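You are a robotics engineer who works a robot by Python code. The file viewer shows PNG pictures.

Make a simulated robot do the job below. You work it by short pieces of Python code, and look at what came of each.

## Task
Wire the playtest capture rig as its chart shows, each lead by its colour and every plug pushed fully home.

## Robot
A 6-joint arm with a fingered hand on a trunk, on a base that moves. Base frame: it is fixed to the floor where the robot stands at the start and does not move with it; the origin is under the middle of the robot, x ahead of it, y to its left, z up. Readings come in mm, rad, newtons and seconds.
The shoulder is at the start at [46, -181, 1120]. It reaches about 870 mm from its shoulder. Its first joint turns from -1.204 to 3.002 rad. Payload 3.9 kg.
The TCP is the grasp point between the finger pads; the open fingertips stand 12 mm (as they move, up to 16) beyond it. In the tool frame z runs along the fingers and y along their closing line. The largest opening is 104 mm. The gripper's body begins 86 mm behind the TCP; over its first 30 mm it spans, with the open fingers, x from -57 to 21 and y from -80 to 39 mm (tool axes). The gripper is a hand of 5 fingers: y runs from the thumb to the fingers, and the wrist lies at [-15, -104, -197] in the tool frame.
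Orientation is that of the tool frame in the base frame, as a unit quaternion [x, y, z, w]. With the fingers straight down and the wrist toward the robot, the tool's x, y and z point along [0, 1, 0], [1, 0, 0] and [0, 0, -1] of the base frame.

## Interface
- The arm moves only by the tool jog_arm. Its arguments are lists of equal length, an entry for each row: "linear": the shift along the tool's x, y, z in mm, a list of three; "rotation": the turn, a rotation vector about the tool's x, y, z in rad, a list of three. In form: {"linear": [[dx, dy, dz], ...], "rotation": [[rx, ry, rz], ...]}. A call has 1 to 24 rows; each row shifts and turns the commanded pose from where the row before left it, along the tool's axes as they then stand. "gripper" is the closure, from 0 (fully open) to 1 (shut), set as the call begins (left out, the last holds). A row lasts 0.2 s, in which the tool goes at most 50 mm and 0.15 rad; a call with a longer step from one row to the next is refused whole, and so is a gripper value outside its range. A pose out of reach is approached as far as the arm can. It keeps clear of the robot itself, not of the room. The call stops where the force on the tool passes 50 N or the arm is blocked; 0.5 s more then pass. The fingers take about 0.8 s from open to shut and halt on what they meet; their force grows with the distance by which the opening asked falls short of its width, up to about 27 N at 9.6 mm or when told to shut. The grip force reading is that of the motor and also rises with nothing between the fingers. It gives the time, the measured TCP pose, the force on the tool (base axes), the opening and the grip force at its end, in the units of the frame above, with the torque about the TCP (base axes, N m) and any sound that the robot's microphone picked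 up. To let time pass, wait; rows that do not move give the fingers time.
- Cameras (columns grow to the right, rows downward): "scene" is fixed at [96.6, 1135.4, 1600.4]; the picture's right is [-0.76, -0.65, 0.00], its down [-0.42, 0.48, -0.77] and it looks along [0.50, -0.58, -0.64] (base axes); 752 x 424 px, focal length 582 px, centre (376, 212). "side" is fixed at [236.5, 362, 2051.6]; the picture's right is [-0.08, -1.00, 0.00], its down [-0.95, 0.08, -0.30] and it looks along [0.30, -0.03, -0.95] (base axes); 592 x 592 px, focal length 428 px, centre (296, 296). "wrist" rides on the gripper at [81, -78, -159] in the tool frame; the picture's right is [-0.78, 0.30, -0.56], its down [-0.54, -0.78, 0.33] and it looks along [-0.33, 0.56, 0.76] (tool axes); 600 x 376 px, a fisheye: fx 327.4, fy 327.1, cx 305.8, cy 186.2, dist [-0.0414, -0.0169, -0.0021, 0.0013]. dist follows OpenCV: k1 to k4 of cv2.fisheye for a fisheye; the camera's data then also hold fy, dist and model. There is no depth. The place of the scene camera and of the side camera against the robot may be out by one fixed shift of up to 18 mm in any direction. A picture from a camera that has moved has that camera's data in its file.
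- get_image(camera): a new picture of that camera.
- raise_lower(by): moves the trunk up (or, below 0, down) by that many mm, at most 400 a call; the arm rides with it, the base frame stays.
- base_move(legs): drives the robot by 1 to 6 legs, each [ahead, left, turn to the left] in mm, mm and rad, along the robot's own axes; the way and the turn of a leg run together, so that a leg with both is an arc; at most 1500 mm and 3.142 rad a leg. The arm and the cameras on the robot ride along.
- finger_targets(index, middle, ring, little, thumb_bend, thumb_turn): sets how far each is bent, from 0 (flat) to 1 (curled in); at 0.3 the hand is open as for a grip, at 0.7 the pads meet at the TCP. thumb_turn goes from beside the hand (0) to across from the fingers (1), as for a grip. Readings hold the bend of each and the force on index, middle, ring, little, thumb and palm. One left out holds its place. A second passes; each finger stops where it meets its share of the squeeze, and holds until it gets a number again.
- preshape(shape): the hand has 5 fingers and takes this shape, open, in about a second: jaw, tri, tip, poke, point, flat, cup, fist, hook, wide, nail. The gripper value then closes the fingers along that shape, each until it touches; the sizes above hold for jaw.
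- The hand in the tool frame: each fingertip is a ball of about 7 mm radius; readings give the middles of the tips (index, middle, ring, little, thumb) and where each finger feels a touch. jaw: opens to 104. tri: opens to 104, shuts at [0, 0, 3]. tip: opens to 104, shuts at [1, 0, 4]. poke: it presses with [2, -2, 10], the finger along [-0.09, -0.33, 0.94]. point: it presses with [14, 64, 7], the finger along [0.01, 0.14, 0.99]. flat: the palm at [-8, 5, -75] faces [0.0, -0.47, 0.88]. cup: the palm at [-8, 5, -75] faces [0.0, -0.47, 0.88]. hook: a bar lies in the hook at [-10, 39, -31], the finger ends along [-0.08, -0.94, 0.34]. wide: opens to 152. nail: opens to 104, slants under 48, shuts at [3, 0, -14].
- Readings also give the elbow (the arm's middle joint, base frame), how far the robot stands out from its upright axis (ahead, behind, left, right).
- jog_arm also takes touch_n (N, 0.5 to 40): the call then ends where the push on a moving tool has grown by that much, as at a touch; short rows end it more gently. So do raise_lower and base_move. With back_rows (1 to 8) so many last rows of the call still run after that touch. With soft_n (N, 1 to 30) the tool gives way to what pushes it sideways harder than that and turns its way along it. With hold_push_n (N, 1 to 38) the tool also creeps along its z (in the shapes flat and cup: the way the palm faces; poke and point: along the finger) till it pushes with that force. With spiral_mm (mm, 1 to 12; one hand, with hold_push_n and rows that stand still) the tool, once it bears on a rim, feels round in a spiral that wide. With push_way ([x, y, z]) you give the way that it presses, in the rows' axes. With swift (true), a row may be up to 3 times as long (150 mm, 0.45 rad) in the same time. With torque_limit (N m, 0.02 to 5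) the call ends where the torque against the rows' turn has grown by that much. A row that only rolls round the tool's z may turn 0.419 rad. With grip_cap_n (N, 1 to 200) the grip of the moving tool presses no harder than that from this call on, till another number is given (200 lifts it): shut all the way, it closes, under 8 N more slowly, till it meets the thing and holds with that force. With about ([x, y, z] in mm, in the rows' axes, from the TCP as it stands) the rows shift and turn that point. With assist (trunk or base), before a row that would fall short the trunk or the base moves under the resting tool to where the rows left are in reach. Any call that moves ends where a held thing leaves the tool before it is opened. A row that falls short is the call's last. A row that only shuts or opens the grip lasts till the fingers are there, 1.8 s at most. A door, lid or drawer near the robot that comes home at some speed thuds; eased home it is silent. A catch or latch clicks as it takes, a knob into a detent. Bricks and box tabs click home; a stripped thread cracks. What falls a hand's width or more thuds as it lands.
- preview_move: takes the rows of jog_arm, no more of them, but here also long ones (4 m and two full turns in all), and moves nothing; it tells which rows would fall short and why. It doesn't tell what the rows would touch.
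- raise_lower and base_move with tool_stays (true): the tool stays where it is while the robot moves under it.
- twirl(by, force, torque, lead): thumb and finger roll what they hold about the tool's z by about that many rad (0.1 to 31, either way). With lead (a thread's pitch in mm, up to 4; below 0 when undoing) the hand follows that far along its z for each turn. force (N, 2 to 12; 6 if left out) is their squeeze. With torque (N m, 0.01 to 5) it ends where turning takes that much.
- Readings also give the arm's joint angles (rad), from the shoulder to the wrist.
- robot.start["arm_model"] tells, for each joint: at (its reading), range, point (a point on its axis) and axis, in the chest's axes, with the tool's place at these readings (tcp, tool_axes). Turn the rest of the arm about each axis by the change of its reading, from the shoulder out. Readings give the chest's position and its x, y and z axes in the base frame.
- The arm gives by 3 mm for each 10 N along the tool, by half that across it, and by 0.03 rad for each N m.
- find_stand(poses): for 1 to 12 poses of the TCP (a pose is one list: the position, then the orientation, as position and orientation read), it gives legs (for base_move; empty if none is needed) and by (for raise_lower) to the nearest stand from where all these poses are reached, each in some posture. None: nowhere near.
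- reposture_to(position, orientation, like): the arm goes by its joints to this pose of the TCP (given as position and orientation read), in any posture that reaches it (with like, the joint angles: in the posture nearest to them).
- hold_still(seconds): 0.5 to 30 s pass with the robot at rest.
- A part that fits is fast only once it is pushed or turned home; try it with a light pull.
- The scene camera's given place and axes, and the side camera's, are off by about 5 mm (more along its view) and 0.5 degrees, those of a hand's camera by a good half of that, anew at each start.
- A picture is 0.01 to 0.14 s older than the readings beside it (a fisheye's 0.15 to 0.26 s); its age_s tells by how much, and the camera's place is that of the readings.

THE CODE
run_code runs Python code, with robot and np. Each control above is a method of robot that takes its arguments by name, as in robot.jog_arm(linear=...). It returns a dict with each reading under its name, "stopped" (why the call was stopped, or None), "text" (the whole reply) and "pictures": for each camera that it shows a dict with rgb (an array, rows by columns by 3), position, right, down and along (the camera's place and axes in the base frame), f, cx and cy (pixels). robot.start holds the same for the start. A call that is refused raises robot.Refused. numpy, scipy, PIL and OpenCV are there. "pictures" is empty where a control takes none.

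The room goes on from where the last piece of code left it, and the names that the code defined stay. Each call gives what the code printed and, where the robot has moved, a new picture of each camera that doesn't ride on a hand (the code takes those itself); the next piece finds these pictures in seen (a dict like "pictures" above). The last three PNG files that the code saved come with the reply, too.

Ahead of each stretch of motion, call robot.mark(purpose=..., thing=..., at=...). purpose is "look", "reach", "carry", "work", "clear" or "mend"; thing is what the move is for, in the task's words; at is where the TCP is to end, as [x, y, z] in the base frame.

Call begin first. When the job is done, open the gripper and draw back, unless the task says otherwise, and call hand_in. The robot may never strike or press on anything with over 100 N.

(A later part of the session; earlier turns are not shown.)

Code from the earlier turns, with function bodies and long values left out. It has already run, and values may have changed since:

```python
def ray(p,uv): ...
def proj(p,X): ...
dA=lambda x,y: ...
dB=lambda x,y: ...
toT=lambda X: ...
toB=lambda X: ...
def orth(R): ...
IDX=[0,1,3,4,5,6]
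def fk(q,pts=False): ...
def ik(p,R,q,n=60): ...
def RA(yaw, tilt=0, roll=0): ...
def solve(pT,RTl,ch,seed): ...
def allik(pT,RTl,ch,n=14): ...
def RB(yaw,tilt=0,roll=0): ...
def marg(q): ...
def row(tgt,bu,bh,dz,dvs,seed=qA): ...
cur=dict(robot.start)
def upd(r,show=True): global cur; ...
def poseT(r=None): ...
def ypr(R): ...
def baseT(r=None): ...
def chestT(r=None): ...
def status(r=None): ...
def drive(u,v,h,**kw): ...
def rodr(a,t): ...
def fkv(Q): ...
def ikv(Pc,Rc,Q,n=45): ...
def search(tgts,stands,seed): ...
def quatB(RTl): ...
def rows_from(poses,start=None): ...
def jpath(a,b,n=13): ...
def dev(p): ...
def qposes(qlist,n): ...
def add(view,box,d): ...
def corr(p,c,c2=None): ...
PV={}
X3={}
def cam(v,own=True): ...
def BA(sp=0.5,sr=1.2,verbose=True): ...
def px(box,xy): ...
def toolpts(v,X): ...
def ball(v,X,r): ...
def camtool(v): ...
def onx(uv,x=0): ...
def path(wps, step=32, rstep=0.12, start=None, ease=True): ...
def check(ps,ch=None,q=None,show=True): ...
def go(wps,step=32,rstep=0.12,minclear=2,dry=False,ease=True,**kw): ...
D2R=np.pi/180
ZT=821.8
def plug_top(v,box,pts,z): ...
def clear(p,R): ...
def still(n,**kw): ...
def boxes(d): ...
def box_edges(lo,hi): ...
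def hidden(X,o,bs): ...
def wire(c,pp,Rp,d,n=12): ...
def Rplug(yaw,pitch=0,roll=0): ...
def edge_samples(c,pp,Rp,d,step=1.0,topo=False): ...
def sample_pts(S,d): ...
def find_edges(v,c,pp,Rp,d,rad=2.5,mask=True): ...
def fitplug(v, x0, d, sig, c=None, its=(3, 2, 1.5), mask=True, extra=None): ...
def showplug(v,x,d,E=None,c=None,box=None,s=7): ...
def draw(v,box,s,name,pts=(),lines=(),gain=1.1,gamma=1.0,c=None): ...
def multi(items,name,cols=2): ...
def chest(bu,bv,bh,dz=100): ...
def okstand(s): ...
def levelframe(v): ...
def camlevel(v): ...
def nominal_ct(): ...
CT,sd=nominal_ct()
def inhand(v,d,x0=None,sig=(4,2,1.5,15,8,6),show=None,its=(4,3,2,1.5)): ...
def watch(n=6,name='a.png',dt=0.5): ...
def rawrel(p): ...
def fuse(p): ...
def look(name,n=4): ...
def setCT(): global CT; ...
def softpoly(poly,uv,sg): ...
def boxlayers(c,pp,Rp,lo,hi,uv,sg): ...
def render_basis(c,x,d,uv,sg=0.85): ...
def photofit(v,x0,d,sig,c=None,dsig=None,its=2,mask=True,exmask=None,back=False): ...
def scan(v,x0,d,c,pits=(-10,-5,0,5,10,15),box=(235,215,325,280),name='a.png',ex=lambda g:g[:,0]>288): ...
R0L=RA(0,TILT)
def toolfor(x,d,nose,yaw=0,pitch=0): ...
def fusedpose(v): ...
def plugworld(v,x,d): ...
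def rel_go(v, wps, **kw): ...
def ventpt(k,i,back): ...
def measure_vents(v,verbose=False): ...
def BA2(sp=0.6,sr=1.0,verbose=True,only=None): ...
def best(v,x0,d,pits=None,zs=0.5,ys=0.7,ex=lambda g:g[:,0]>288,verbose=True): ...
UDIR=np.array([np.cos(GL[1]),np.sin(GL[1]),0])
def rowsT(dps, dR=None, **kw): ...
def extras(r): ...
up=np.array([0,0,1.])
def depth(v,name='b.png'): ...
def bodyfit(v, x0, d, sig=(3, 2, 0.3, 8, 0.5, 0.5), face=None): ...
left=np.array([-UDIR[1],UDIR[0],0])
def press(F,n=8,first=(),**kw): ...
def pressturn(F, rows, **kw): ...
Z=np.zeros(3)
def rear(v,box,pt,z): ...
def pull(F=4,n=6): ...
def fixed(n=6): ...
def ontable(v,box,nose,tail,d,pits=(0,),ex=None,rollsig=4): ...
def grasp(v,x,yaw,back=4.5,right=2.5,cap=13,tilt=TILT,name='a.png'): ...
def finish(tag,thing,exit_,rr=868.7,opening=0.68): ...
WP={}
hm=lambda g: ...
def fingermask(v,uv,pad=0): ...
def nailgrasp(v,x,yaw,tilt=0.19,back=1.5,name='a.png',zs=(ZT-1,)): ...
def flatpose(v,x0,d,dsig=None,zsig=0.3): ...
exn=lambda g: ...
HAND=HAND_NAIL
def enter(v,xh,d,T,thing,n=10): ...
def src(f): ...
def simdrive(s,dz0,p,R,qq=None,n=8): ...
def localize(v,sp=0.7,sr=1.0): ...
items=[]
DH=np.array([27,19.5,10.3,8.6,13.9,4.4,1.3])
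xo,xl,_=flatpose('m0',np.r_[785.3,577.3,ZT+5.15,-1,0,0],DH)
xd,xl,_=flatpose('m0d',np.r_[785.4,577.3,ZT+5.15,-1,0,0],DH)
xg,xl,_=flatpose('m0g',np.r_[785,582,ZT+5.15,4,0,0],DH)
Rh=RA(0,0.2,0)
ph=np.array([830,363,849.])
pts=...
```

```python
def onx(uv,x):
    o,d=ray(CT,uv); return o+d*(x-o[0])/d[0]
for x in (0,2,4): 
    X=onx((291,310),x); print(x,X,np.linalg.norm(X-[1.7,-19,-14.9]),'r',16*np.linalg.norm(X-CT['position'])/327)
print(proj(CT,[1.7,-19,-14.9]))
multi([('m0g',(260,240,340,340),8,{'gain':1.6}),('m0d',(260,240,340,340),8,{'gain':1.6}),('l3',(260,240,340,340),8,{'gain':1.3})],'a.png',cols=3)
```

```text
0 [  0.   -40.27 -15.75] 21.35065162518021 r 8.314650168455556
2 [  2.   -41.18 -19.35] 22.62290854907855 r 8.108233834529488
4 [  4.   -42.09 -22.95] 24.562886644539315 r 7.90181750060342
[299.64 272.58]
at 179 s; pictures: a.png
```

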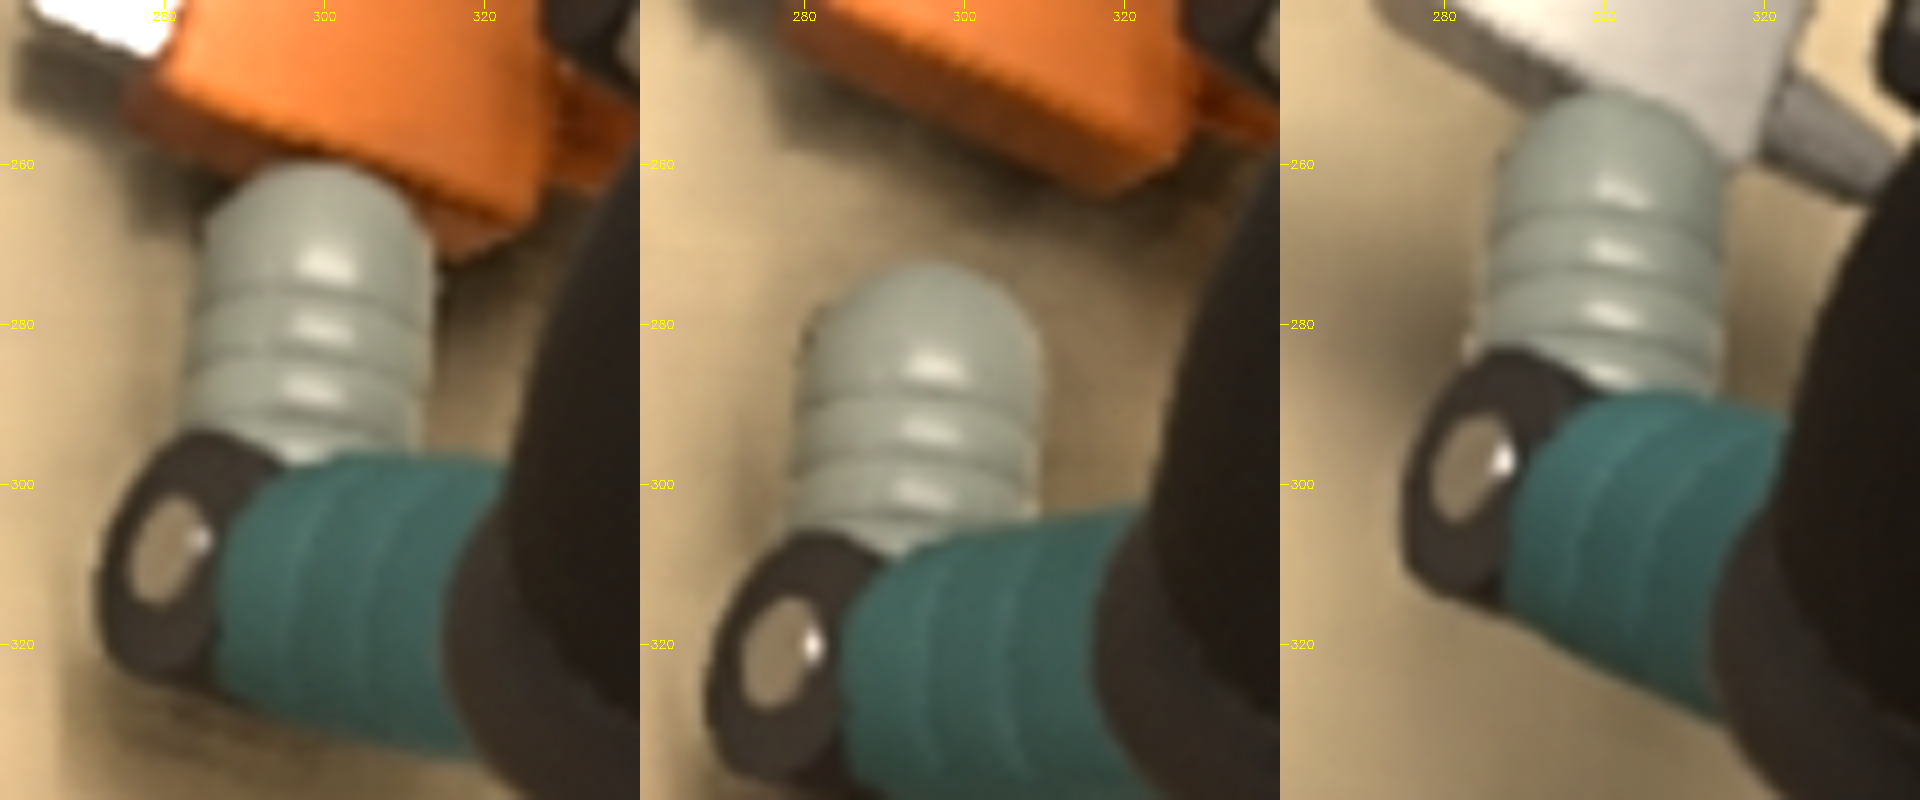

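```python
for x in (8.5,9.7,11):
    X=onx((280.2,308.3),x); 
    e=[onx(uv,x) for uv in ((285,293.5),(277.5,324.5),(271.5,314),(275,301))]
    print(x,X,[np.round(np.linalg.norm(q-X),1) for q in e],np.round(e[1],1))
X=onx((280.2,308.3),9.7); p,R=fusedpose('m0g'); print('hub in table',p+R@X,'plug centre',xg[:3])
```

```text
8.5 [  8.5  -42.94 -20.29] [np.float64(8.2), np.float64(9.2), np.float64(7.6), np.float64(9.3)] [  8.5 -51.7 -23.1]
9.7 [  9.7  -43.51 -22.63] [np.float64(8.0), np.float64(9.0), np.float64(7.5), np.float64(9.1)] [  9.7 -52.1 -25.4]
11 [ 11.   -44.12 -25.16] [np.float64(7.9), np.float64(8.9), np.float64(7.3), np.float64(8.9)] [ 11.  -52.5 -27.9]
hub in table [788.68 623.86 836.99] plug centre [785.72 584.42 827.31]
at 179 s; pictures: none, as the robot has not moved
```

```python
robot.mark(purpose='carry',thing='orange plug to the capture unit OUT socket',at=toB([820,360,848.5]).tolist())
W1=[((772,545,862),(0,0.2,0)),((750,450,876),(0,0.2,0)),((746,385,868),(-1*D2R,0.2,0)),((758,360,850),(-2*D2R,0.2,0))]
p,R=poseT(); em,mm,cl,q=check(path(W1,step=26,start=(p+[0,0,20],R)))
r=rowsT([4*up,8*up,8*up],gripper=1.0,grip_cap_n=12)
if r['width']>14 and not r['stopped']:
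    go(W1,step=26)
    look('m1',6); localize('m1')
    m=proj(cam('m1'),X3['OUT']); b3=(int(m[0])-40,int(m[1])-35,int(m[0])+40,int(m[1])+35); print(b3)
    xh=best('m1',np.array([-1.8,3,13.6,2,14.3,3]),DH,pits=(9,12,15,18,21),zs=0.3,ys=1.2,ex=lambda g:g[:,0]>324)
    multi([('m1',b3,9,{'pts':[X3['OUT']]}),showplug('m1',xh,DH,c=camlevel('m1'))],'a.png')
    multi([('m1',(0,0,600,376),2,{})],'b.png',cols=1)
```

```text
check n 11 err 0.0 margin 0.12 (j6) q4 1.22 elbow z 977 r 250 clear (59.6, (10, 35, -65), 1)
t 179.8 stop None | pT [784.36 579.01 831.4 ] yaw/tilt/roll [ 0.13 11.26  0.5 ] | F [0.63 0.07 0.1 ] w 17.0 ff 6.0 | q [ 0.46 -0.1   1.17 -0.75 -1.73  2.03] base [206.26 650.1    0.42]
[2.8, 14.0, -13.0] [3.3, -18.6, -14.4] [4.4, 0.0, 0.0, 0.0, 4.3, 0.0] torque [0.02 0.02 0.03] ['touch: [[2.8, 8.6, -12.1], -, -, -, [1.4, -11.4, -14.5]]']
check n 11 err 0.0 margin 0.12 (j6) q4 1.22 elbow z 976 r 250 clear (59.5, (10, 35, -65), 1)
t 183.1 stop None | pT [758.06 360.27 849.7 ] yaw/tilt/roll [-2.   11.86 -0.04] | F [-0.22 -0.05 -0.4 ] w 17.0 ff 5.4 | q [ 0.12  0.41  1.6  -0.27 -1.8   1.98] base [206.26 650.1    0.42]
['touch: [[1.8, 9.2, -11.4], -, -, -, [1.6, -12.6, -14.3]]']
m1 11 vents rms 0.19 [ 0.99  0.36  0.57 -0.43  0.6  -0.19] tcp [756.26 360.65 849.38] cam [ 805.01  436.01 1023.22]
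m1 11 vents rms 0.21 [ 1.18  0.47  0.62 -0.31  0.36 -0.06] tcp [756.09 360.65 849.35] cam [ 804.78  436.02 1023.2 ]
(110, 139, 190, 209)
9 [-2.1   2.28 13.57 -1.07  9.02  4.08] 0.131 world [779.4  361.7  861.11] [-3.07 -4.98  3.83]
12 [-1.97  2.3  13.34 -0.15 12.    4.42] 0.1213 world [779.56 362.07 862.  ] [-2.16 -2.    4.39]
15 [-1.68  2.5  13.49  0.69 14.98  4.73] 0.1319 world [779.9  362.58 863.23] [-1.34  0.99  4.91]
18 [-1.29  2.77 13.77  1.55 17.98  5.31] 0.1529 world [780.31 363.14 864.56] [-0.52  3.99  5.7 ]
21 [-0.91  2.89 13.83  2.48 20.97  5.31] 0.1848 world [780.59 363.58 865.68] [0.33 6.98 5.93]
at 183 s; pictures: scene, side, a.png, b.png
```

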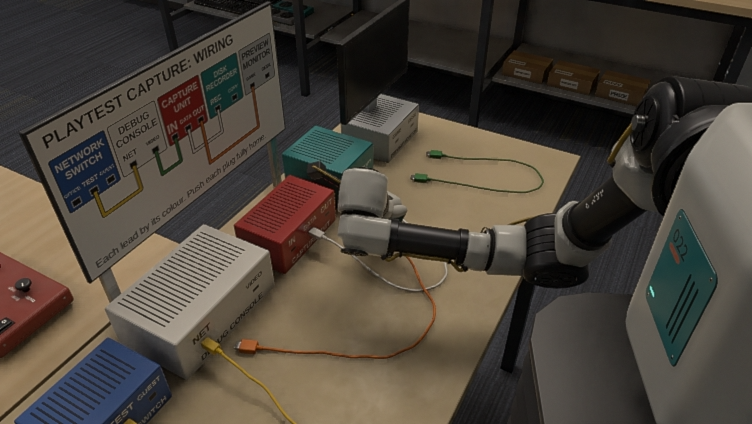

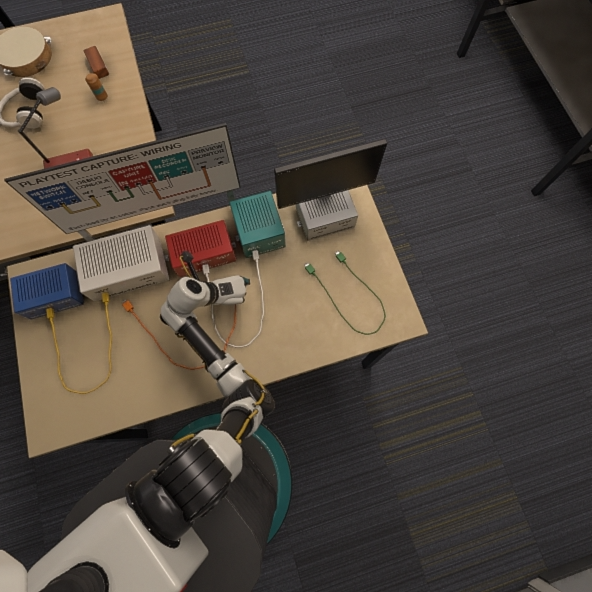

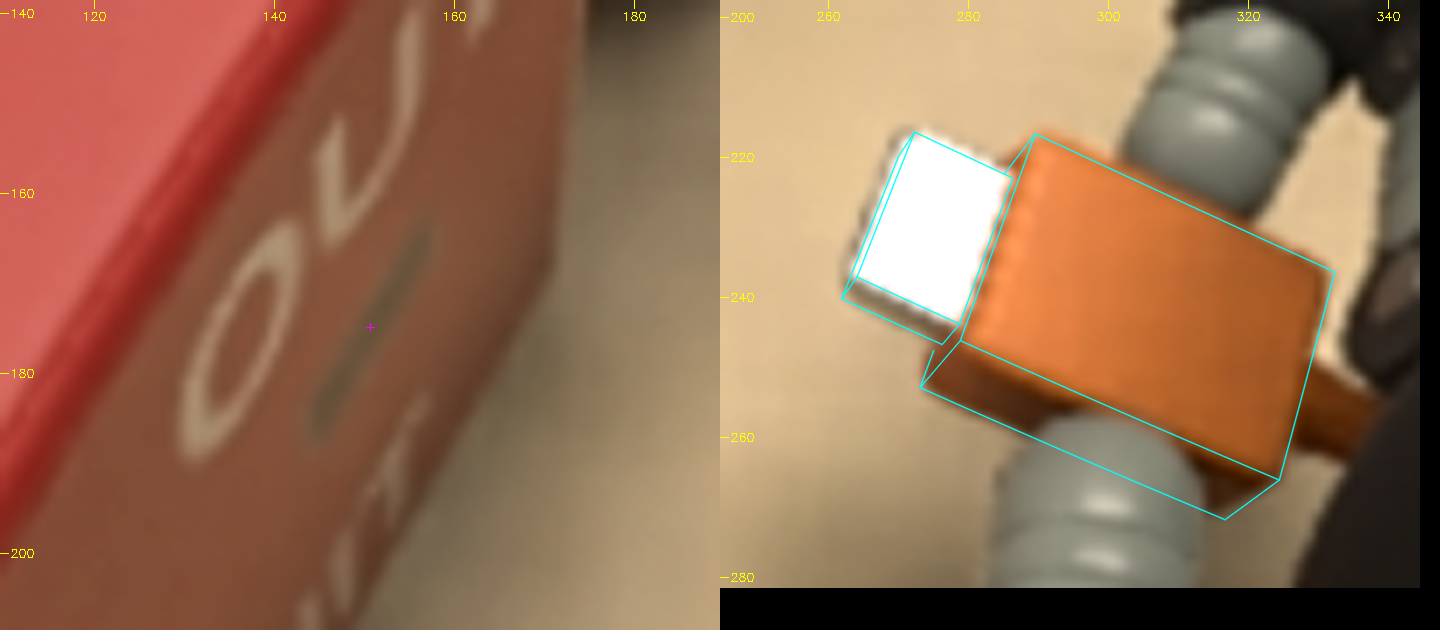

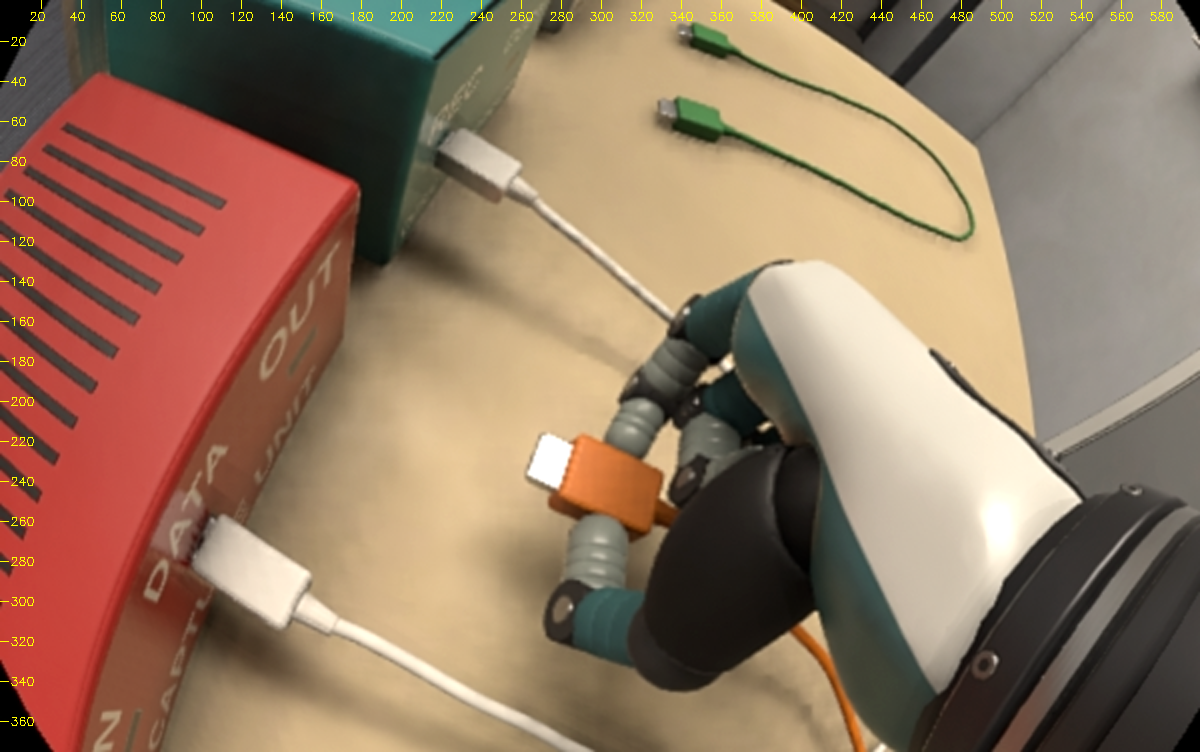

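```python
add('m1',(110,139,9),{'OUT':(371,329)}); add('m0',(0,0,3),{'VIDEO':(480.5,664)})
BA2(verbose=False); print({k:X3[k] for k in ('REC','OUT','DATA','VIDEO','IN')},PV['m1'],fusedpose('m1')[0])
exo=lambda g:g[:,0]>324
_=best('m0d',np.array([-2,-2.4,13.6,-1,14.3,3]),DH,pits=(8,11,14,17),zs=0.3,ys=1.2,ex=exo)
xh=best('m1',np.array([-1.8,2.4,13.5,0.3,13.5,3]),DH,pits=(13.5,),zs=0.3,ys=1.2,ex=exo); xh[5]-=3.4
T=X3['OUT'].copy(); T[2]=862.0
print(toolfor(xh,DH,T-9*UDIR,yaw=-1))
rel_go('m1',[toolfor(xh,DH,T-9*UDIR,yaw=-1)],step=18)
look('m2',6); localize('m2')
xh2=best('m2',xh,DH,pits=(10.5,13.5,16.5),zs=0.3,ys=1.2,ex=exo)
multi([('m2',(215,185,345,355),5,{'pts':[T]}),showplug('m2',xh2,DH,c=camlevel('m2'))],'a.png'); print(T)
```

```text
{'REC': array([849.76, 268.24, 862.33]), 'OUT': array([850.31, 363.2 , 862.11]), 'DATA': array([850.46, 421.65, 862.18]), 'VIDEO': array([851.37, 591.56, 862.27]), 'IN': array([850.9 , 479.39, 862.23])} [ 1.08  0.4   0.7  -0.26  0.44 -0.05] [756.18 360.56 849.28]
8 [-2.4  -2.58 13.41 -3.18  8.01  3.22] 0.1212 world [806.87 576.32 824.34] [-2.95 -6.36  2.84]
11 [-2.32 -2.45 13.38 -2.21 11.    3.4 ] 0.1163 world [807.06 576.81 825.44] [-1.98 -3.37  3.26]
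14 [-2.08 -2.24 13.51 -1.31 13.99  3.53] 0.123 world [807.36 577.36 826.66] [-1.1  -0.38  3.62]
17 [-1.76 -2.1  13.66 -0.2  16.98  3.48] 0.1358 world [807.69 577.91 827.88] [-0.04  2.61  3.84]
13.5 [-1.9   2.5  13.27  0.28 13.49  4.53] 0.1246 world [779.73 362.34 862.41] [-1.74 -0.51  4.61]
(array([817.9 , 360.88, 848.71]), array([-0.02,  0.21, -0.02]))
check n 5 err 0.0 margin 0.23 (j6) q4 1.29 elbow z 992 r 328 clear (21.2, (6, 30, -18), 2)
t 184.6 stop None | pT [819.83 362.78 848.5 ] yaw/tilt/roll [-1.55 12.1  -1.27] | F [-0.67 -0.26 -0.2 ] w 17.0 ff 5.8 | q [ 0.33  0.38  1.31 -0.34 -1.68  1.93] base [206.16 650.12   0.42]
['touch: [[2.1, 9.2, -12.1], -, -, -, [0.9, -11.6, -13.8]]']
m2 23 vents rms 0.22 [ 0.01 -0.4   0.6  -0.15  0.31 -0.19] tcp [820.01 361.98 847.81] cam [ 867.14  441.59 1019.98]
m2 23 vents rms 0.23 [ 0.04 -0.38  0.61 -0.01  0.12 -0.16] tcp [820.02 361.98 847.8 ] cam [ 867.1   441.6  1019.98]
10.5 [-1.98  2.38 13.29 -0.71 10.51  6.26] 0.1527 world [843.35 363.74 859.92] [-2.28 -3.14  4.85]
13.5 [-1.55  2.86 13.58 -0.34 13.5   8.37] 0.1598 world [843.89 364.37 861.24] [-1.85 -0.16  7.06]
16.5 [-1.2   3.1  13.63  0.32 16.48  9.02] 0.1786 world [844.23 364.87 862.35] [-1.15  2.81  7.86]
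[850.31 363.2  862.  ]
at 185 s; pictures: scene, side, a.png
```

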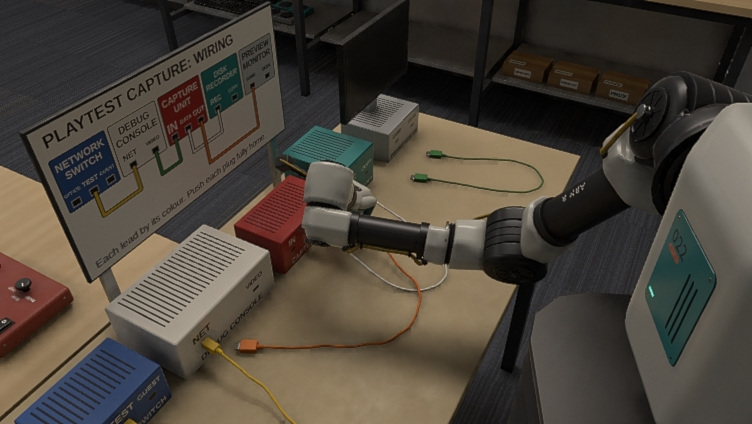

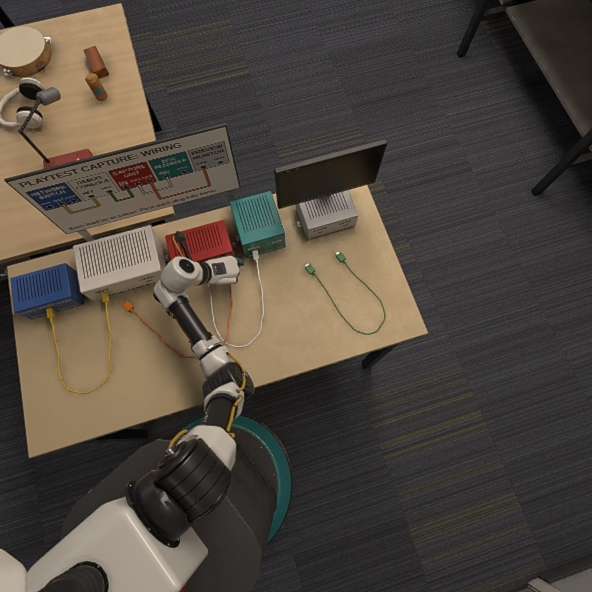

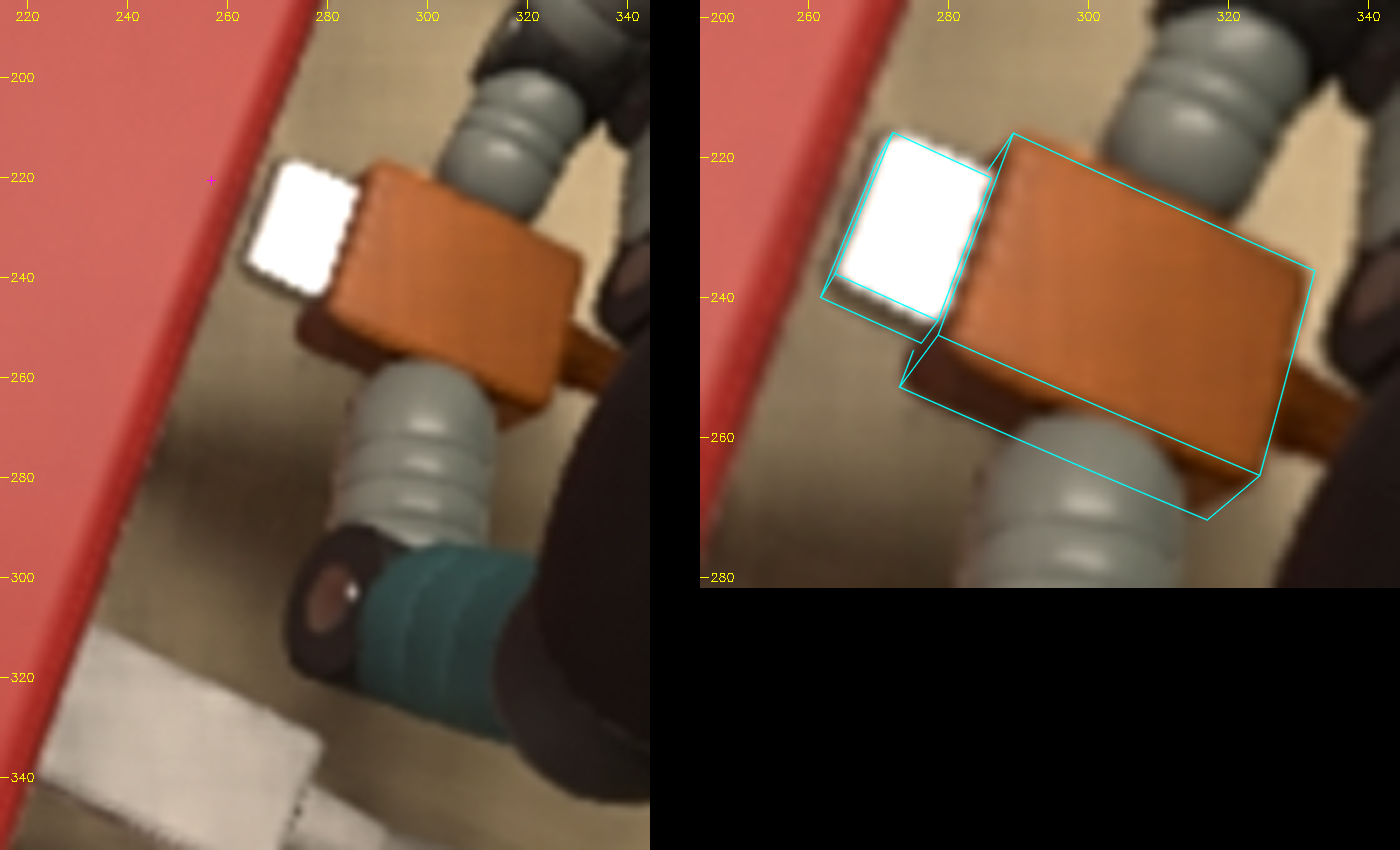

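```python
xh=np.array([-1.75,2.55,13.45,0.3,14.3,1.8]); print(plugworld('m2',xh,DH))
enter('m2',xh,DH,T,'orange plug into OUT')
def bodycheck(v,xh,d,T,top):
    p,R=fusedpose(v); Rl=R@R0L.T; nose,ang=plugworld(v,xh,d); c0=p+Rl@xh[:3]
    xb=bodyfit(v,np.r_[c0,ang],d,face=(T[0],top)); print('unmoved',c0,ang,'| fitted nose',xb[:3]+Rplug(*xb[3:]*D2R)[:,0]*(d[0]/2+d[3])-T); return xb
xb=bodycheck('m2',xh,DH,T,901); xb=bodycheck('m2e',xh,DH,T,901)
```

```text
(array([843.66, 364.31, 861.47]), array([-1.21,  0.63,  0.64]))
check n 2 err 0.0 margin 0.34 (j6) q4 1.25 elbow z 1008 r 343 clear (17.4, (6, 30, -18), 2)
t 185.8 stop None | pT [822.46 360.77 849.  ] yaw/tilt/roll [-0.91 11.82 -1.89] | F [-0.37  0.18  0.  ] w 17.0 ff 5.1 | q [ 0.34  0.38  1.29 -0.36 -1.67  1.92] base [206.26 650.1    0.42]
['touch: [[1.6, 8.8, -11.5], -, -, -, [1.3, -11.5, -13.6]]']
t 187.8 stop stopped in row 7: the force on the tool changed by as much as was asked; the commanded pose now lies on the row's line, as far along as the tool got | pT [829.91 360.67 849.9 ] yaw/tilt/roll [-0.78 11.71 -1.77] | F [-2.01  1.57  0.3 ] w 15.6 ff 9.1 | q [ 0.37  0.37  1.25 -0.36 -1.66  1.91] base [206.16 650.12   0.42]
[2.8, 14.0, -13.0] [2.3, -16.8, -15.0] [8.3, 0.1, 0.1, 0.0, 10.2, 0.1] torque [ 0.   -0.04  0.02] ['touch: [[0.0, 9.0, -9.9], -, -, -, [-0.5, -11.5, -12.1]]', "stopped in row 7: the force on the tool changed by as much as was asked; the commanded pose now lies on the row's line, as far along as the tool got"]
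m2e 24 vents rms 0.20 [ 0.15  0.03  0.01 -0.23  1.96  1.07] tcp [829.74 360.73 850.42] cam [ 877.33  442.67 1021.36]
m2e 23 vents rms 0.21 [ 0.28  0.02  0.03 -0.3   1.22  1.09] tcp [829.74 360.73 850.4 ] cam [ 877.2   442.61 1021.4 ]
nose if unmoved [3.14 0.24 1.88] [-0.63  0.24  0.03]
m2 body [821.86 364.71 861.2   -0.63   0.53   0.51] front [835.36 364.56 861.32]
unmoved [821.57 364.77 861.23] [-1.21  0.63  0.64] | fitted nose [-6.35  1.27 -0.6 ]
m2e body [830.25 363.71 863.79   3.36   0.22  -0.06] front [843.73 364.5  863.84]
unmoved [831.35 363.68 863.78] [-0.63  0.24  0.03] | fitted nose [2.   1.81 1.88]
at 188 s; pictures: scene, side, b.png
```

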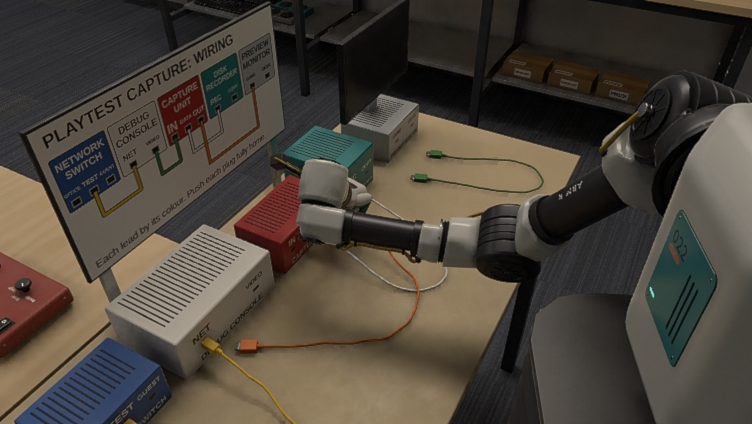

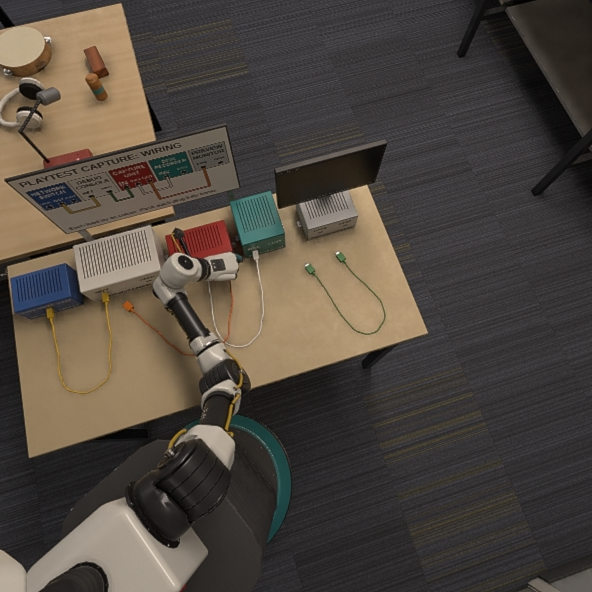

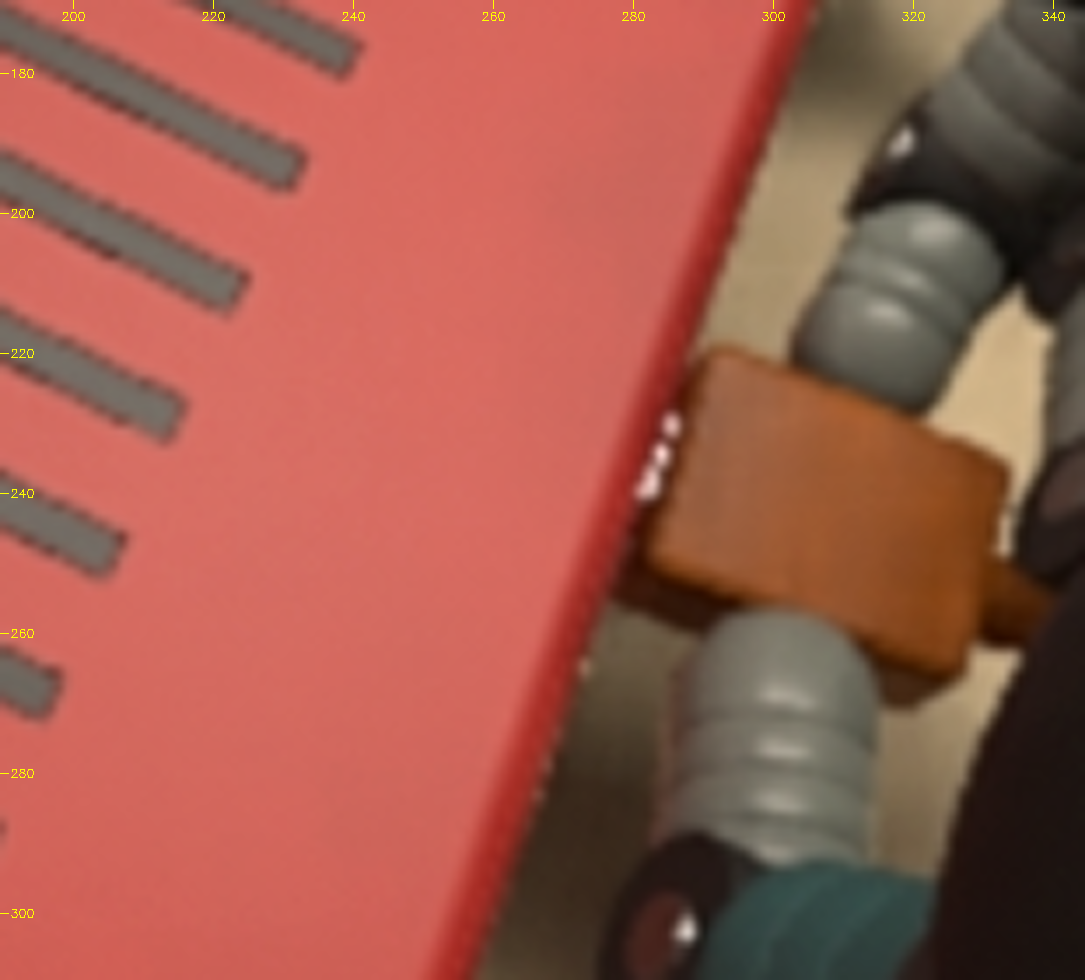

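```python
r=pressturn(17,[(-0.7*up,-1.0*D2R*up)]*2+[(0.3*left,-1.1*D2R*up)]*5+[(Z,Z)]*6,gripper=1.0,grip_cap_n=20)
depth('m3'); xb=bodycheck('m3',xh,DH,T,901)
```

```text
t 190.9 stop None | pT [838.75 361.29 849.7 ] yaw/tilt/roll [-8.4  11.55 -1.67] | F [-15.86   3.79   0.8 ] w 13.9 ff 20.0 | q [ 0.48  0.35  1.09 -0.39 -1.68  2.  ] base [206.14 650.02   0.42]
[4.4, 13.8, -12.8] [-1.3, -16.2, -15.2] [17.7, 0.0, 0.0, 0.1, 20.6, 0.1] torque [-0.04 -0.2   0.09] ['mean force: [-13.24, 0.16, 0.51]', 'touch: [[2.0, 10.2, -10.3], -, -, -, [2.3, -11.1, -12.0]]', 'heard: snap']
m3 19 vents rms 0.23 [-1.65 -0.32  0.24  1.34  0.71  1.21] tcp [839.91 361.45 848.66] cam [ 898.03  436.24 1019.63]
m3 18 vents rms 0.24 [-1.45 -0.51  0.21  0.52 -0.08  0.28] tcp [839.86 361.45 848.75] cam [ 897.92  436.07 1019.81]
m3 body [841.02 363.5  862.15  -4.43   0.09   0.18] front [854.48 362.46 862.17]
unmoved [841.88 364.14 862.14] [-8.08  0.09  0.16] | fitted nose [12.75 -1.41  0.18]
at 191 s; pictures: scene, side, b.png
```

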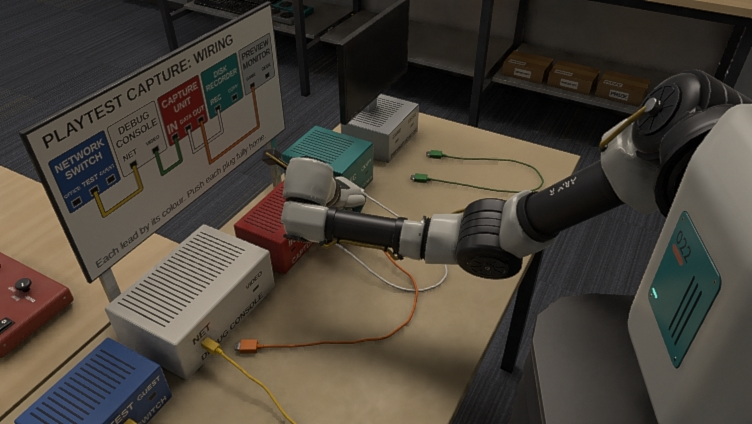

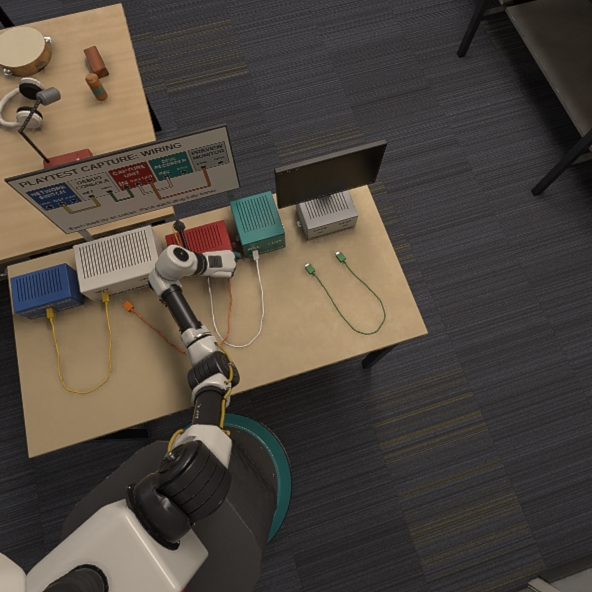

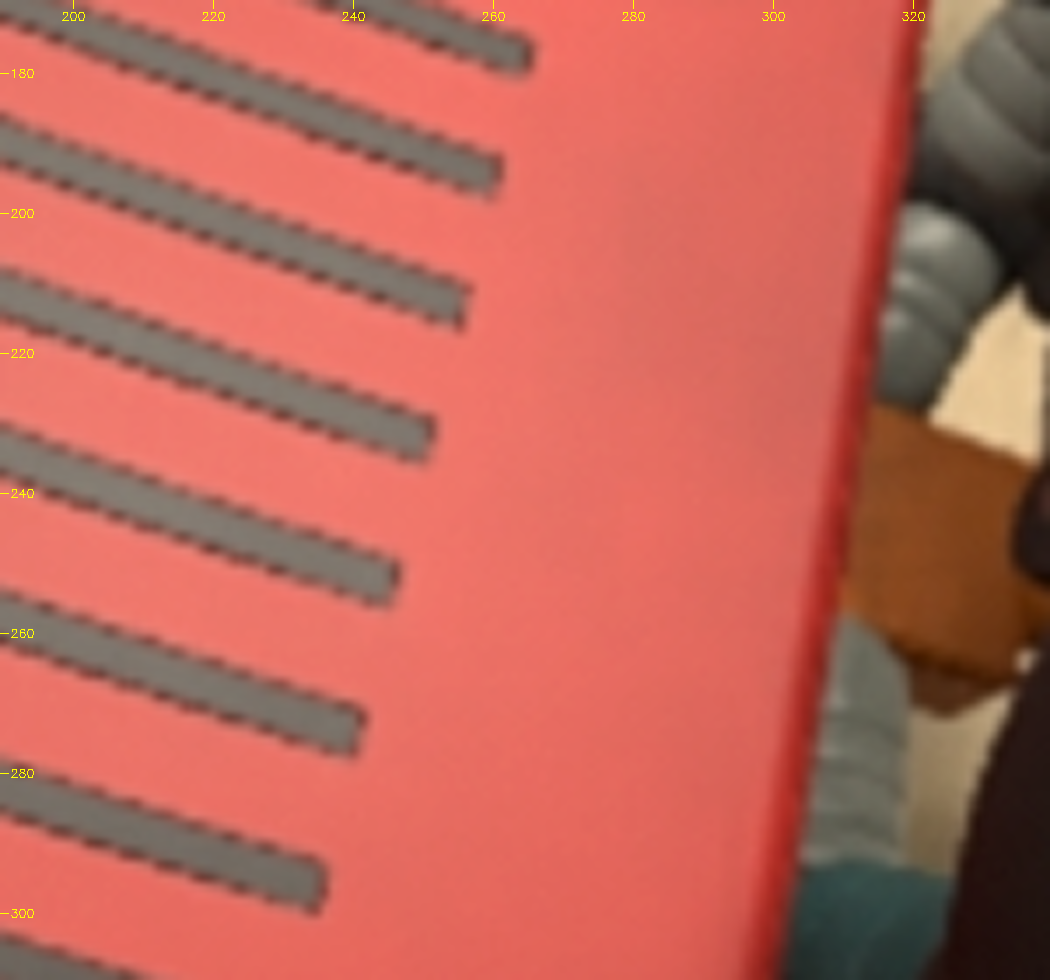

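```python
ex_=[((800,320,886),(2*D2R,0.2,0)),((765,200,884),(14*D2R,0.2,0)),((750,120,858),(19*D2R,0.2,0))]
p,R=poseT(); check(path([(p+[-5,0,24],tuple(ypr(R)))]+ex_,step=26))
ok=finish('n0','orange plug in OUT',ex_,opening=0.73)
multi([('n0',(0,0,600,376),2,{})],'a.png',cols=1)
```

```text
check n 13 err 2.4 margin 0.24 (j6) q4 1.11 elbow z 1016 r 359 clear (-0.1, (2, -42, -26), 2)
t 192.6 stop None | pT [834.24 363.61 848.6 ] yaw/tilt/roll [-8.42 11.54 -1.9 ] | F [ 4.64  1.54 -1.2 ] w 12.6 ff 19.9 | q [ 0.45  0.35  1.15 -0.38 -1.71  2.  ] base [206.16 650.12   0.42]
[6.4, 14.4, -13.6] [4.7, -16.6, -13.8] [17.7, 0.0, 0.0, 0.0, 20.6, 0.0] torque [-0.04  0.07  0.08] ['mean force: [0.58, 2.51, 0.32]', 'touch: [[4.8, 8.9, -9.6], -, -, -, [4.3, -11.2, -12.7]]']
pull force [ 4.64  1.54 -1.2 ] went back [ 4.51 -2.32  1.1 ]
t 194.8 stop None | pT [832.92 359.91 849.4 ] yaw/tilt/roll [-8.41 11.54 -1.78] | F [ 1.08 -3.    0.9 ] w 31.7 ff 0.1 | q [ 0.45  0.35  1.14 -0.38 -1.7   2.  ] base [206.24 650.     0.42]
[0.0, 0.0, 0.0, 0.0, 3.7, 0.0] [2.0, 21.3, -14.0] [2.5, -21.7, -16.5] ['touch: [-, -, -, -, [-0.7, -52.2, -19.5]]']
check n 13 err 10.7 margin 0.22 (j6) q4 1.17 elbow z 1014 r 354 clear (5.8, (2, -42, -26), 2)
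Traceback (most recent call last):
  File "code122", line 3, in <module>
    ok=finish('n0','orange plug in OUT',ex_,opening=0.73)
  File "code71", line 8, in finish
    go([(p+[-5,0,24],tuple(ypr(R)))]+exit_,step=26,minclear=0)
    ~~^^^^^^^^^^^^^^^^^^^^^^^^^^^^^^^^^^^^^^^^^^^^^^^^^^^^^^^^
  File "code27", line 27, in go
    assert em<3 and cl>minclear,'path fails the check'
           ^^^^^^^^^^^^^^^^^^^^
AssertionError: path fails the check
at 195 s; pictures: scene, side
```

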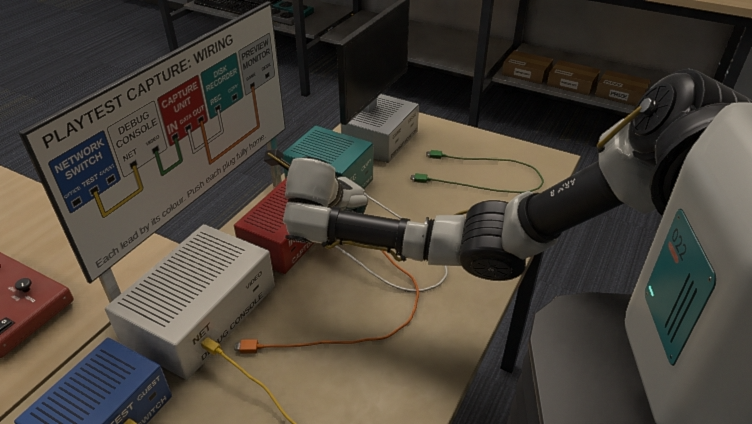

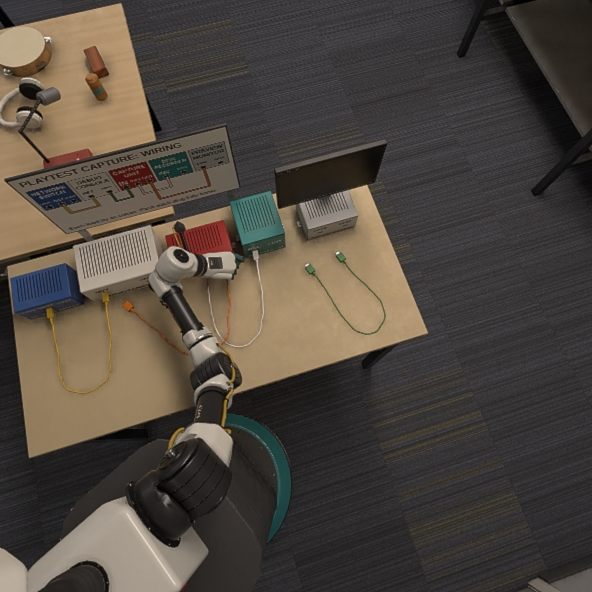

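```python
def trace(wps,step=26,start=None,ch=None,q=None):
    ch=ch or chestT(); q=np.array(cur['joint angles']) if q is None else q
    for p,R in path(wps,step=step,start=start):
        q,e=solve(p,R,ch,q); o=fk(q,True)[2]; print(p.round(),np.degrees(ypr(R)).round(),round(e,1),q[IDX],(ch[0]+ch[1]@o[2]).round())
    return q
p,R=poseT(); print(chestT()[0])
trace([(p+[-5,0,24],tuple(ypr(R)))]+ex_+[((755,123,813),(19*D2R,0.2,0))])
ps=path([(p+[-5,0,24],tuple(ypr(R)))]+ex_,step=26); L,Rv=rows_from(ps); print(robot.preview_move(linear=L,rotation=Rv)['text'])
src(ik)
```

```text
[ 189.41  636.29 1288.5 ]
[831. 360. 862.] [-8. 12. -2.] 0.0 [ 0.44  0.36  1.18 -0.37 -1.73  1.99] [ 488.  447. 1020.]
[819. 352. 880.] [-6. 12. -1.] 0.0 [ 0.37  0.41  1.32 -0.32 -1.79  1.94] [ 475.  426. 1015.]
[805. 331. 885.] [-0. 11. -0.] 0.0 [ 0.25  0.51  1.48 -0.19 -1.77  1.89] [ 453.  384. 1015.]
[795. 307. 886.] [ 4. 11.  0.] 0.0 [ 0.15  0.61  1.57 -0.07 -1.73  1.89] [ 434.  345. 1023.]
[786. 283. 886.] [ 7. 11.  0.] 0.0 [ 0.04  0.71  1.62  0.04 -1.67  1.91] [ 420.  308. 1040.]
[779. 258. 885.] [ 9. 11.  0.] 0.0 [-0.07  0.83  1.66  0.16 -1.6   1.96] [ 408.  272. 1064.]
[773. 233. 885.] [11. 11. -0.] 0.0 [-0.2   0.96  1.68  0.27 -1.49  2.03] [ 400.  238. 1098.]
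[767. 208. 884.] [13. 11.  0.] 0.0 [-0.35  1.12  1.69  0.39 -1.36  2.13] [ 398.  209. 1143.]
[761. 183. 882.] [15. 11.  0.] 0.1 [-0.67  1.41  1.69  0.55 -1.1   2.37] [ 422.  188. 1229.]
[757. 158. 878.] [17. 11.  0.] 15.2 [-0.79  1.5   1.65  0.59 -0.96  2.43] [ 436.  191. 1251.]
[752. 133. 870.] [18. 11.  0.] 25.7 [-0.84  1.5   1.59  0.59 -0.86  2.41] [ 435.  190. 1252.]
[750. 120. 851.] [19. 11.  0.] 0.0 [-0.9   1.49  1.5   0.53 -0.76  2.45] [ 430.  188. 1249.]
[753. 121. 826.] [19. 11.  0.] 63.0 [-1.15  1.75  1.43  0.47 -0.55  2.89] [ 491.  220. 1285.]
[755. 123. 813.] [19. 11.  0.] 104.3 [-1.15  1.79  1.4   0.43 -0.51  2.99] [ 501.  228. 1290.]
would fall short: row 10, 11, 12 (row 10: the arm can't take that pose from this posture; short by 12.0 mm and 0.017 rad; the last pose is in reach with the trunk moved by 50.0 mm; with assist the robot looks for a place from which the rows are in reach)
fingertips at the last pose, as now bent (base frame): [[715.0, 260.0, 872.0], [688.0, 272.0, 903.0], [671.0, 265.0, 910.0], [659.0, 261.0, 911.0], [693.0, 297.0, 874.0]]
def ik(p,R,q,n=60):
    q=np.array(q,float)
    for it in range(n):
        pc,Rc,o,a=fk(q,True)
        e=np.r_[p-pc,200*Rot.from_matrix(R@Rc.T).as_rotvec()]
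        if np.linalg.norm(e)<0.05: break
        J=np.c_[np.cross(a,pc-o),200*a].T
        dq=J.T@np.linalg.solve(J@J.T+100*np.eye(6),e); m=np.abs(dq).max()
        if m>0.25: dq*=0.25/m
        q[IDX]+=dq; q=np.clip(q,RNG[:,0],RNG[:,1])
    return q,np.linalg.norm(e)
at 195 s; pictures: scene, side
```

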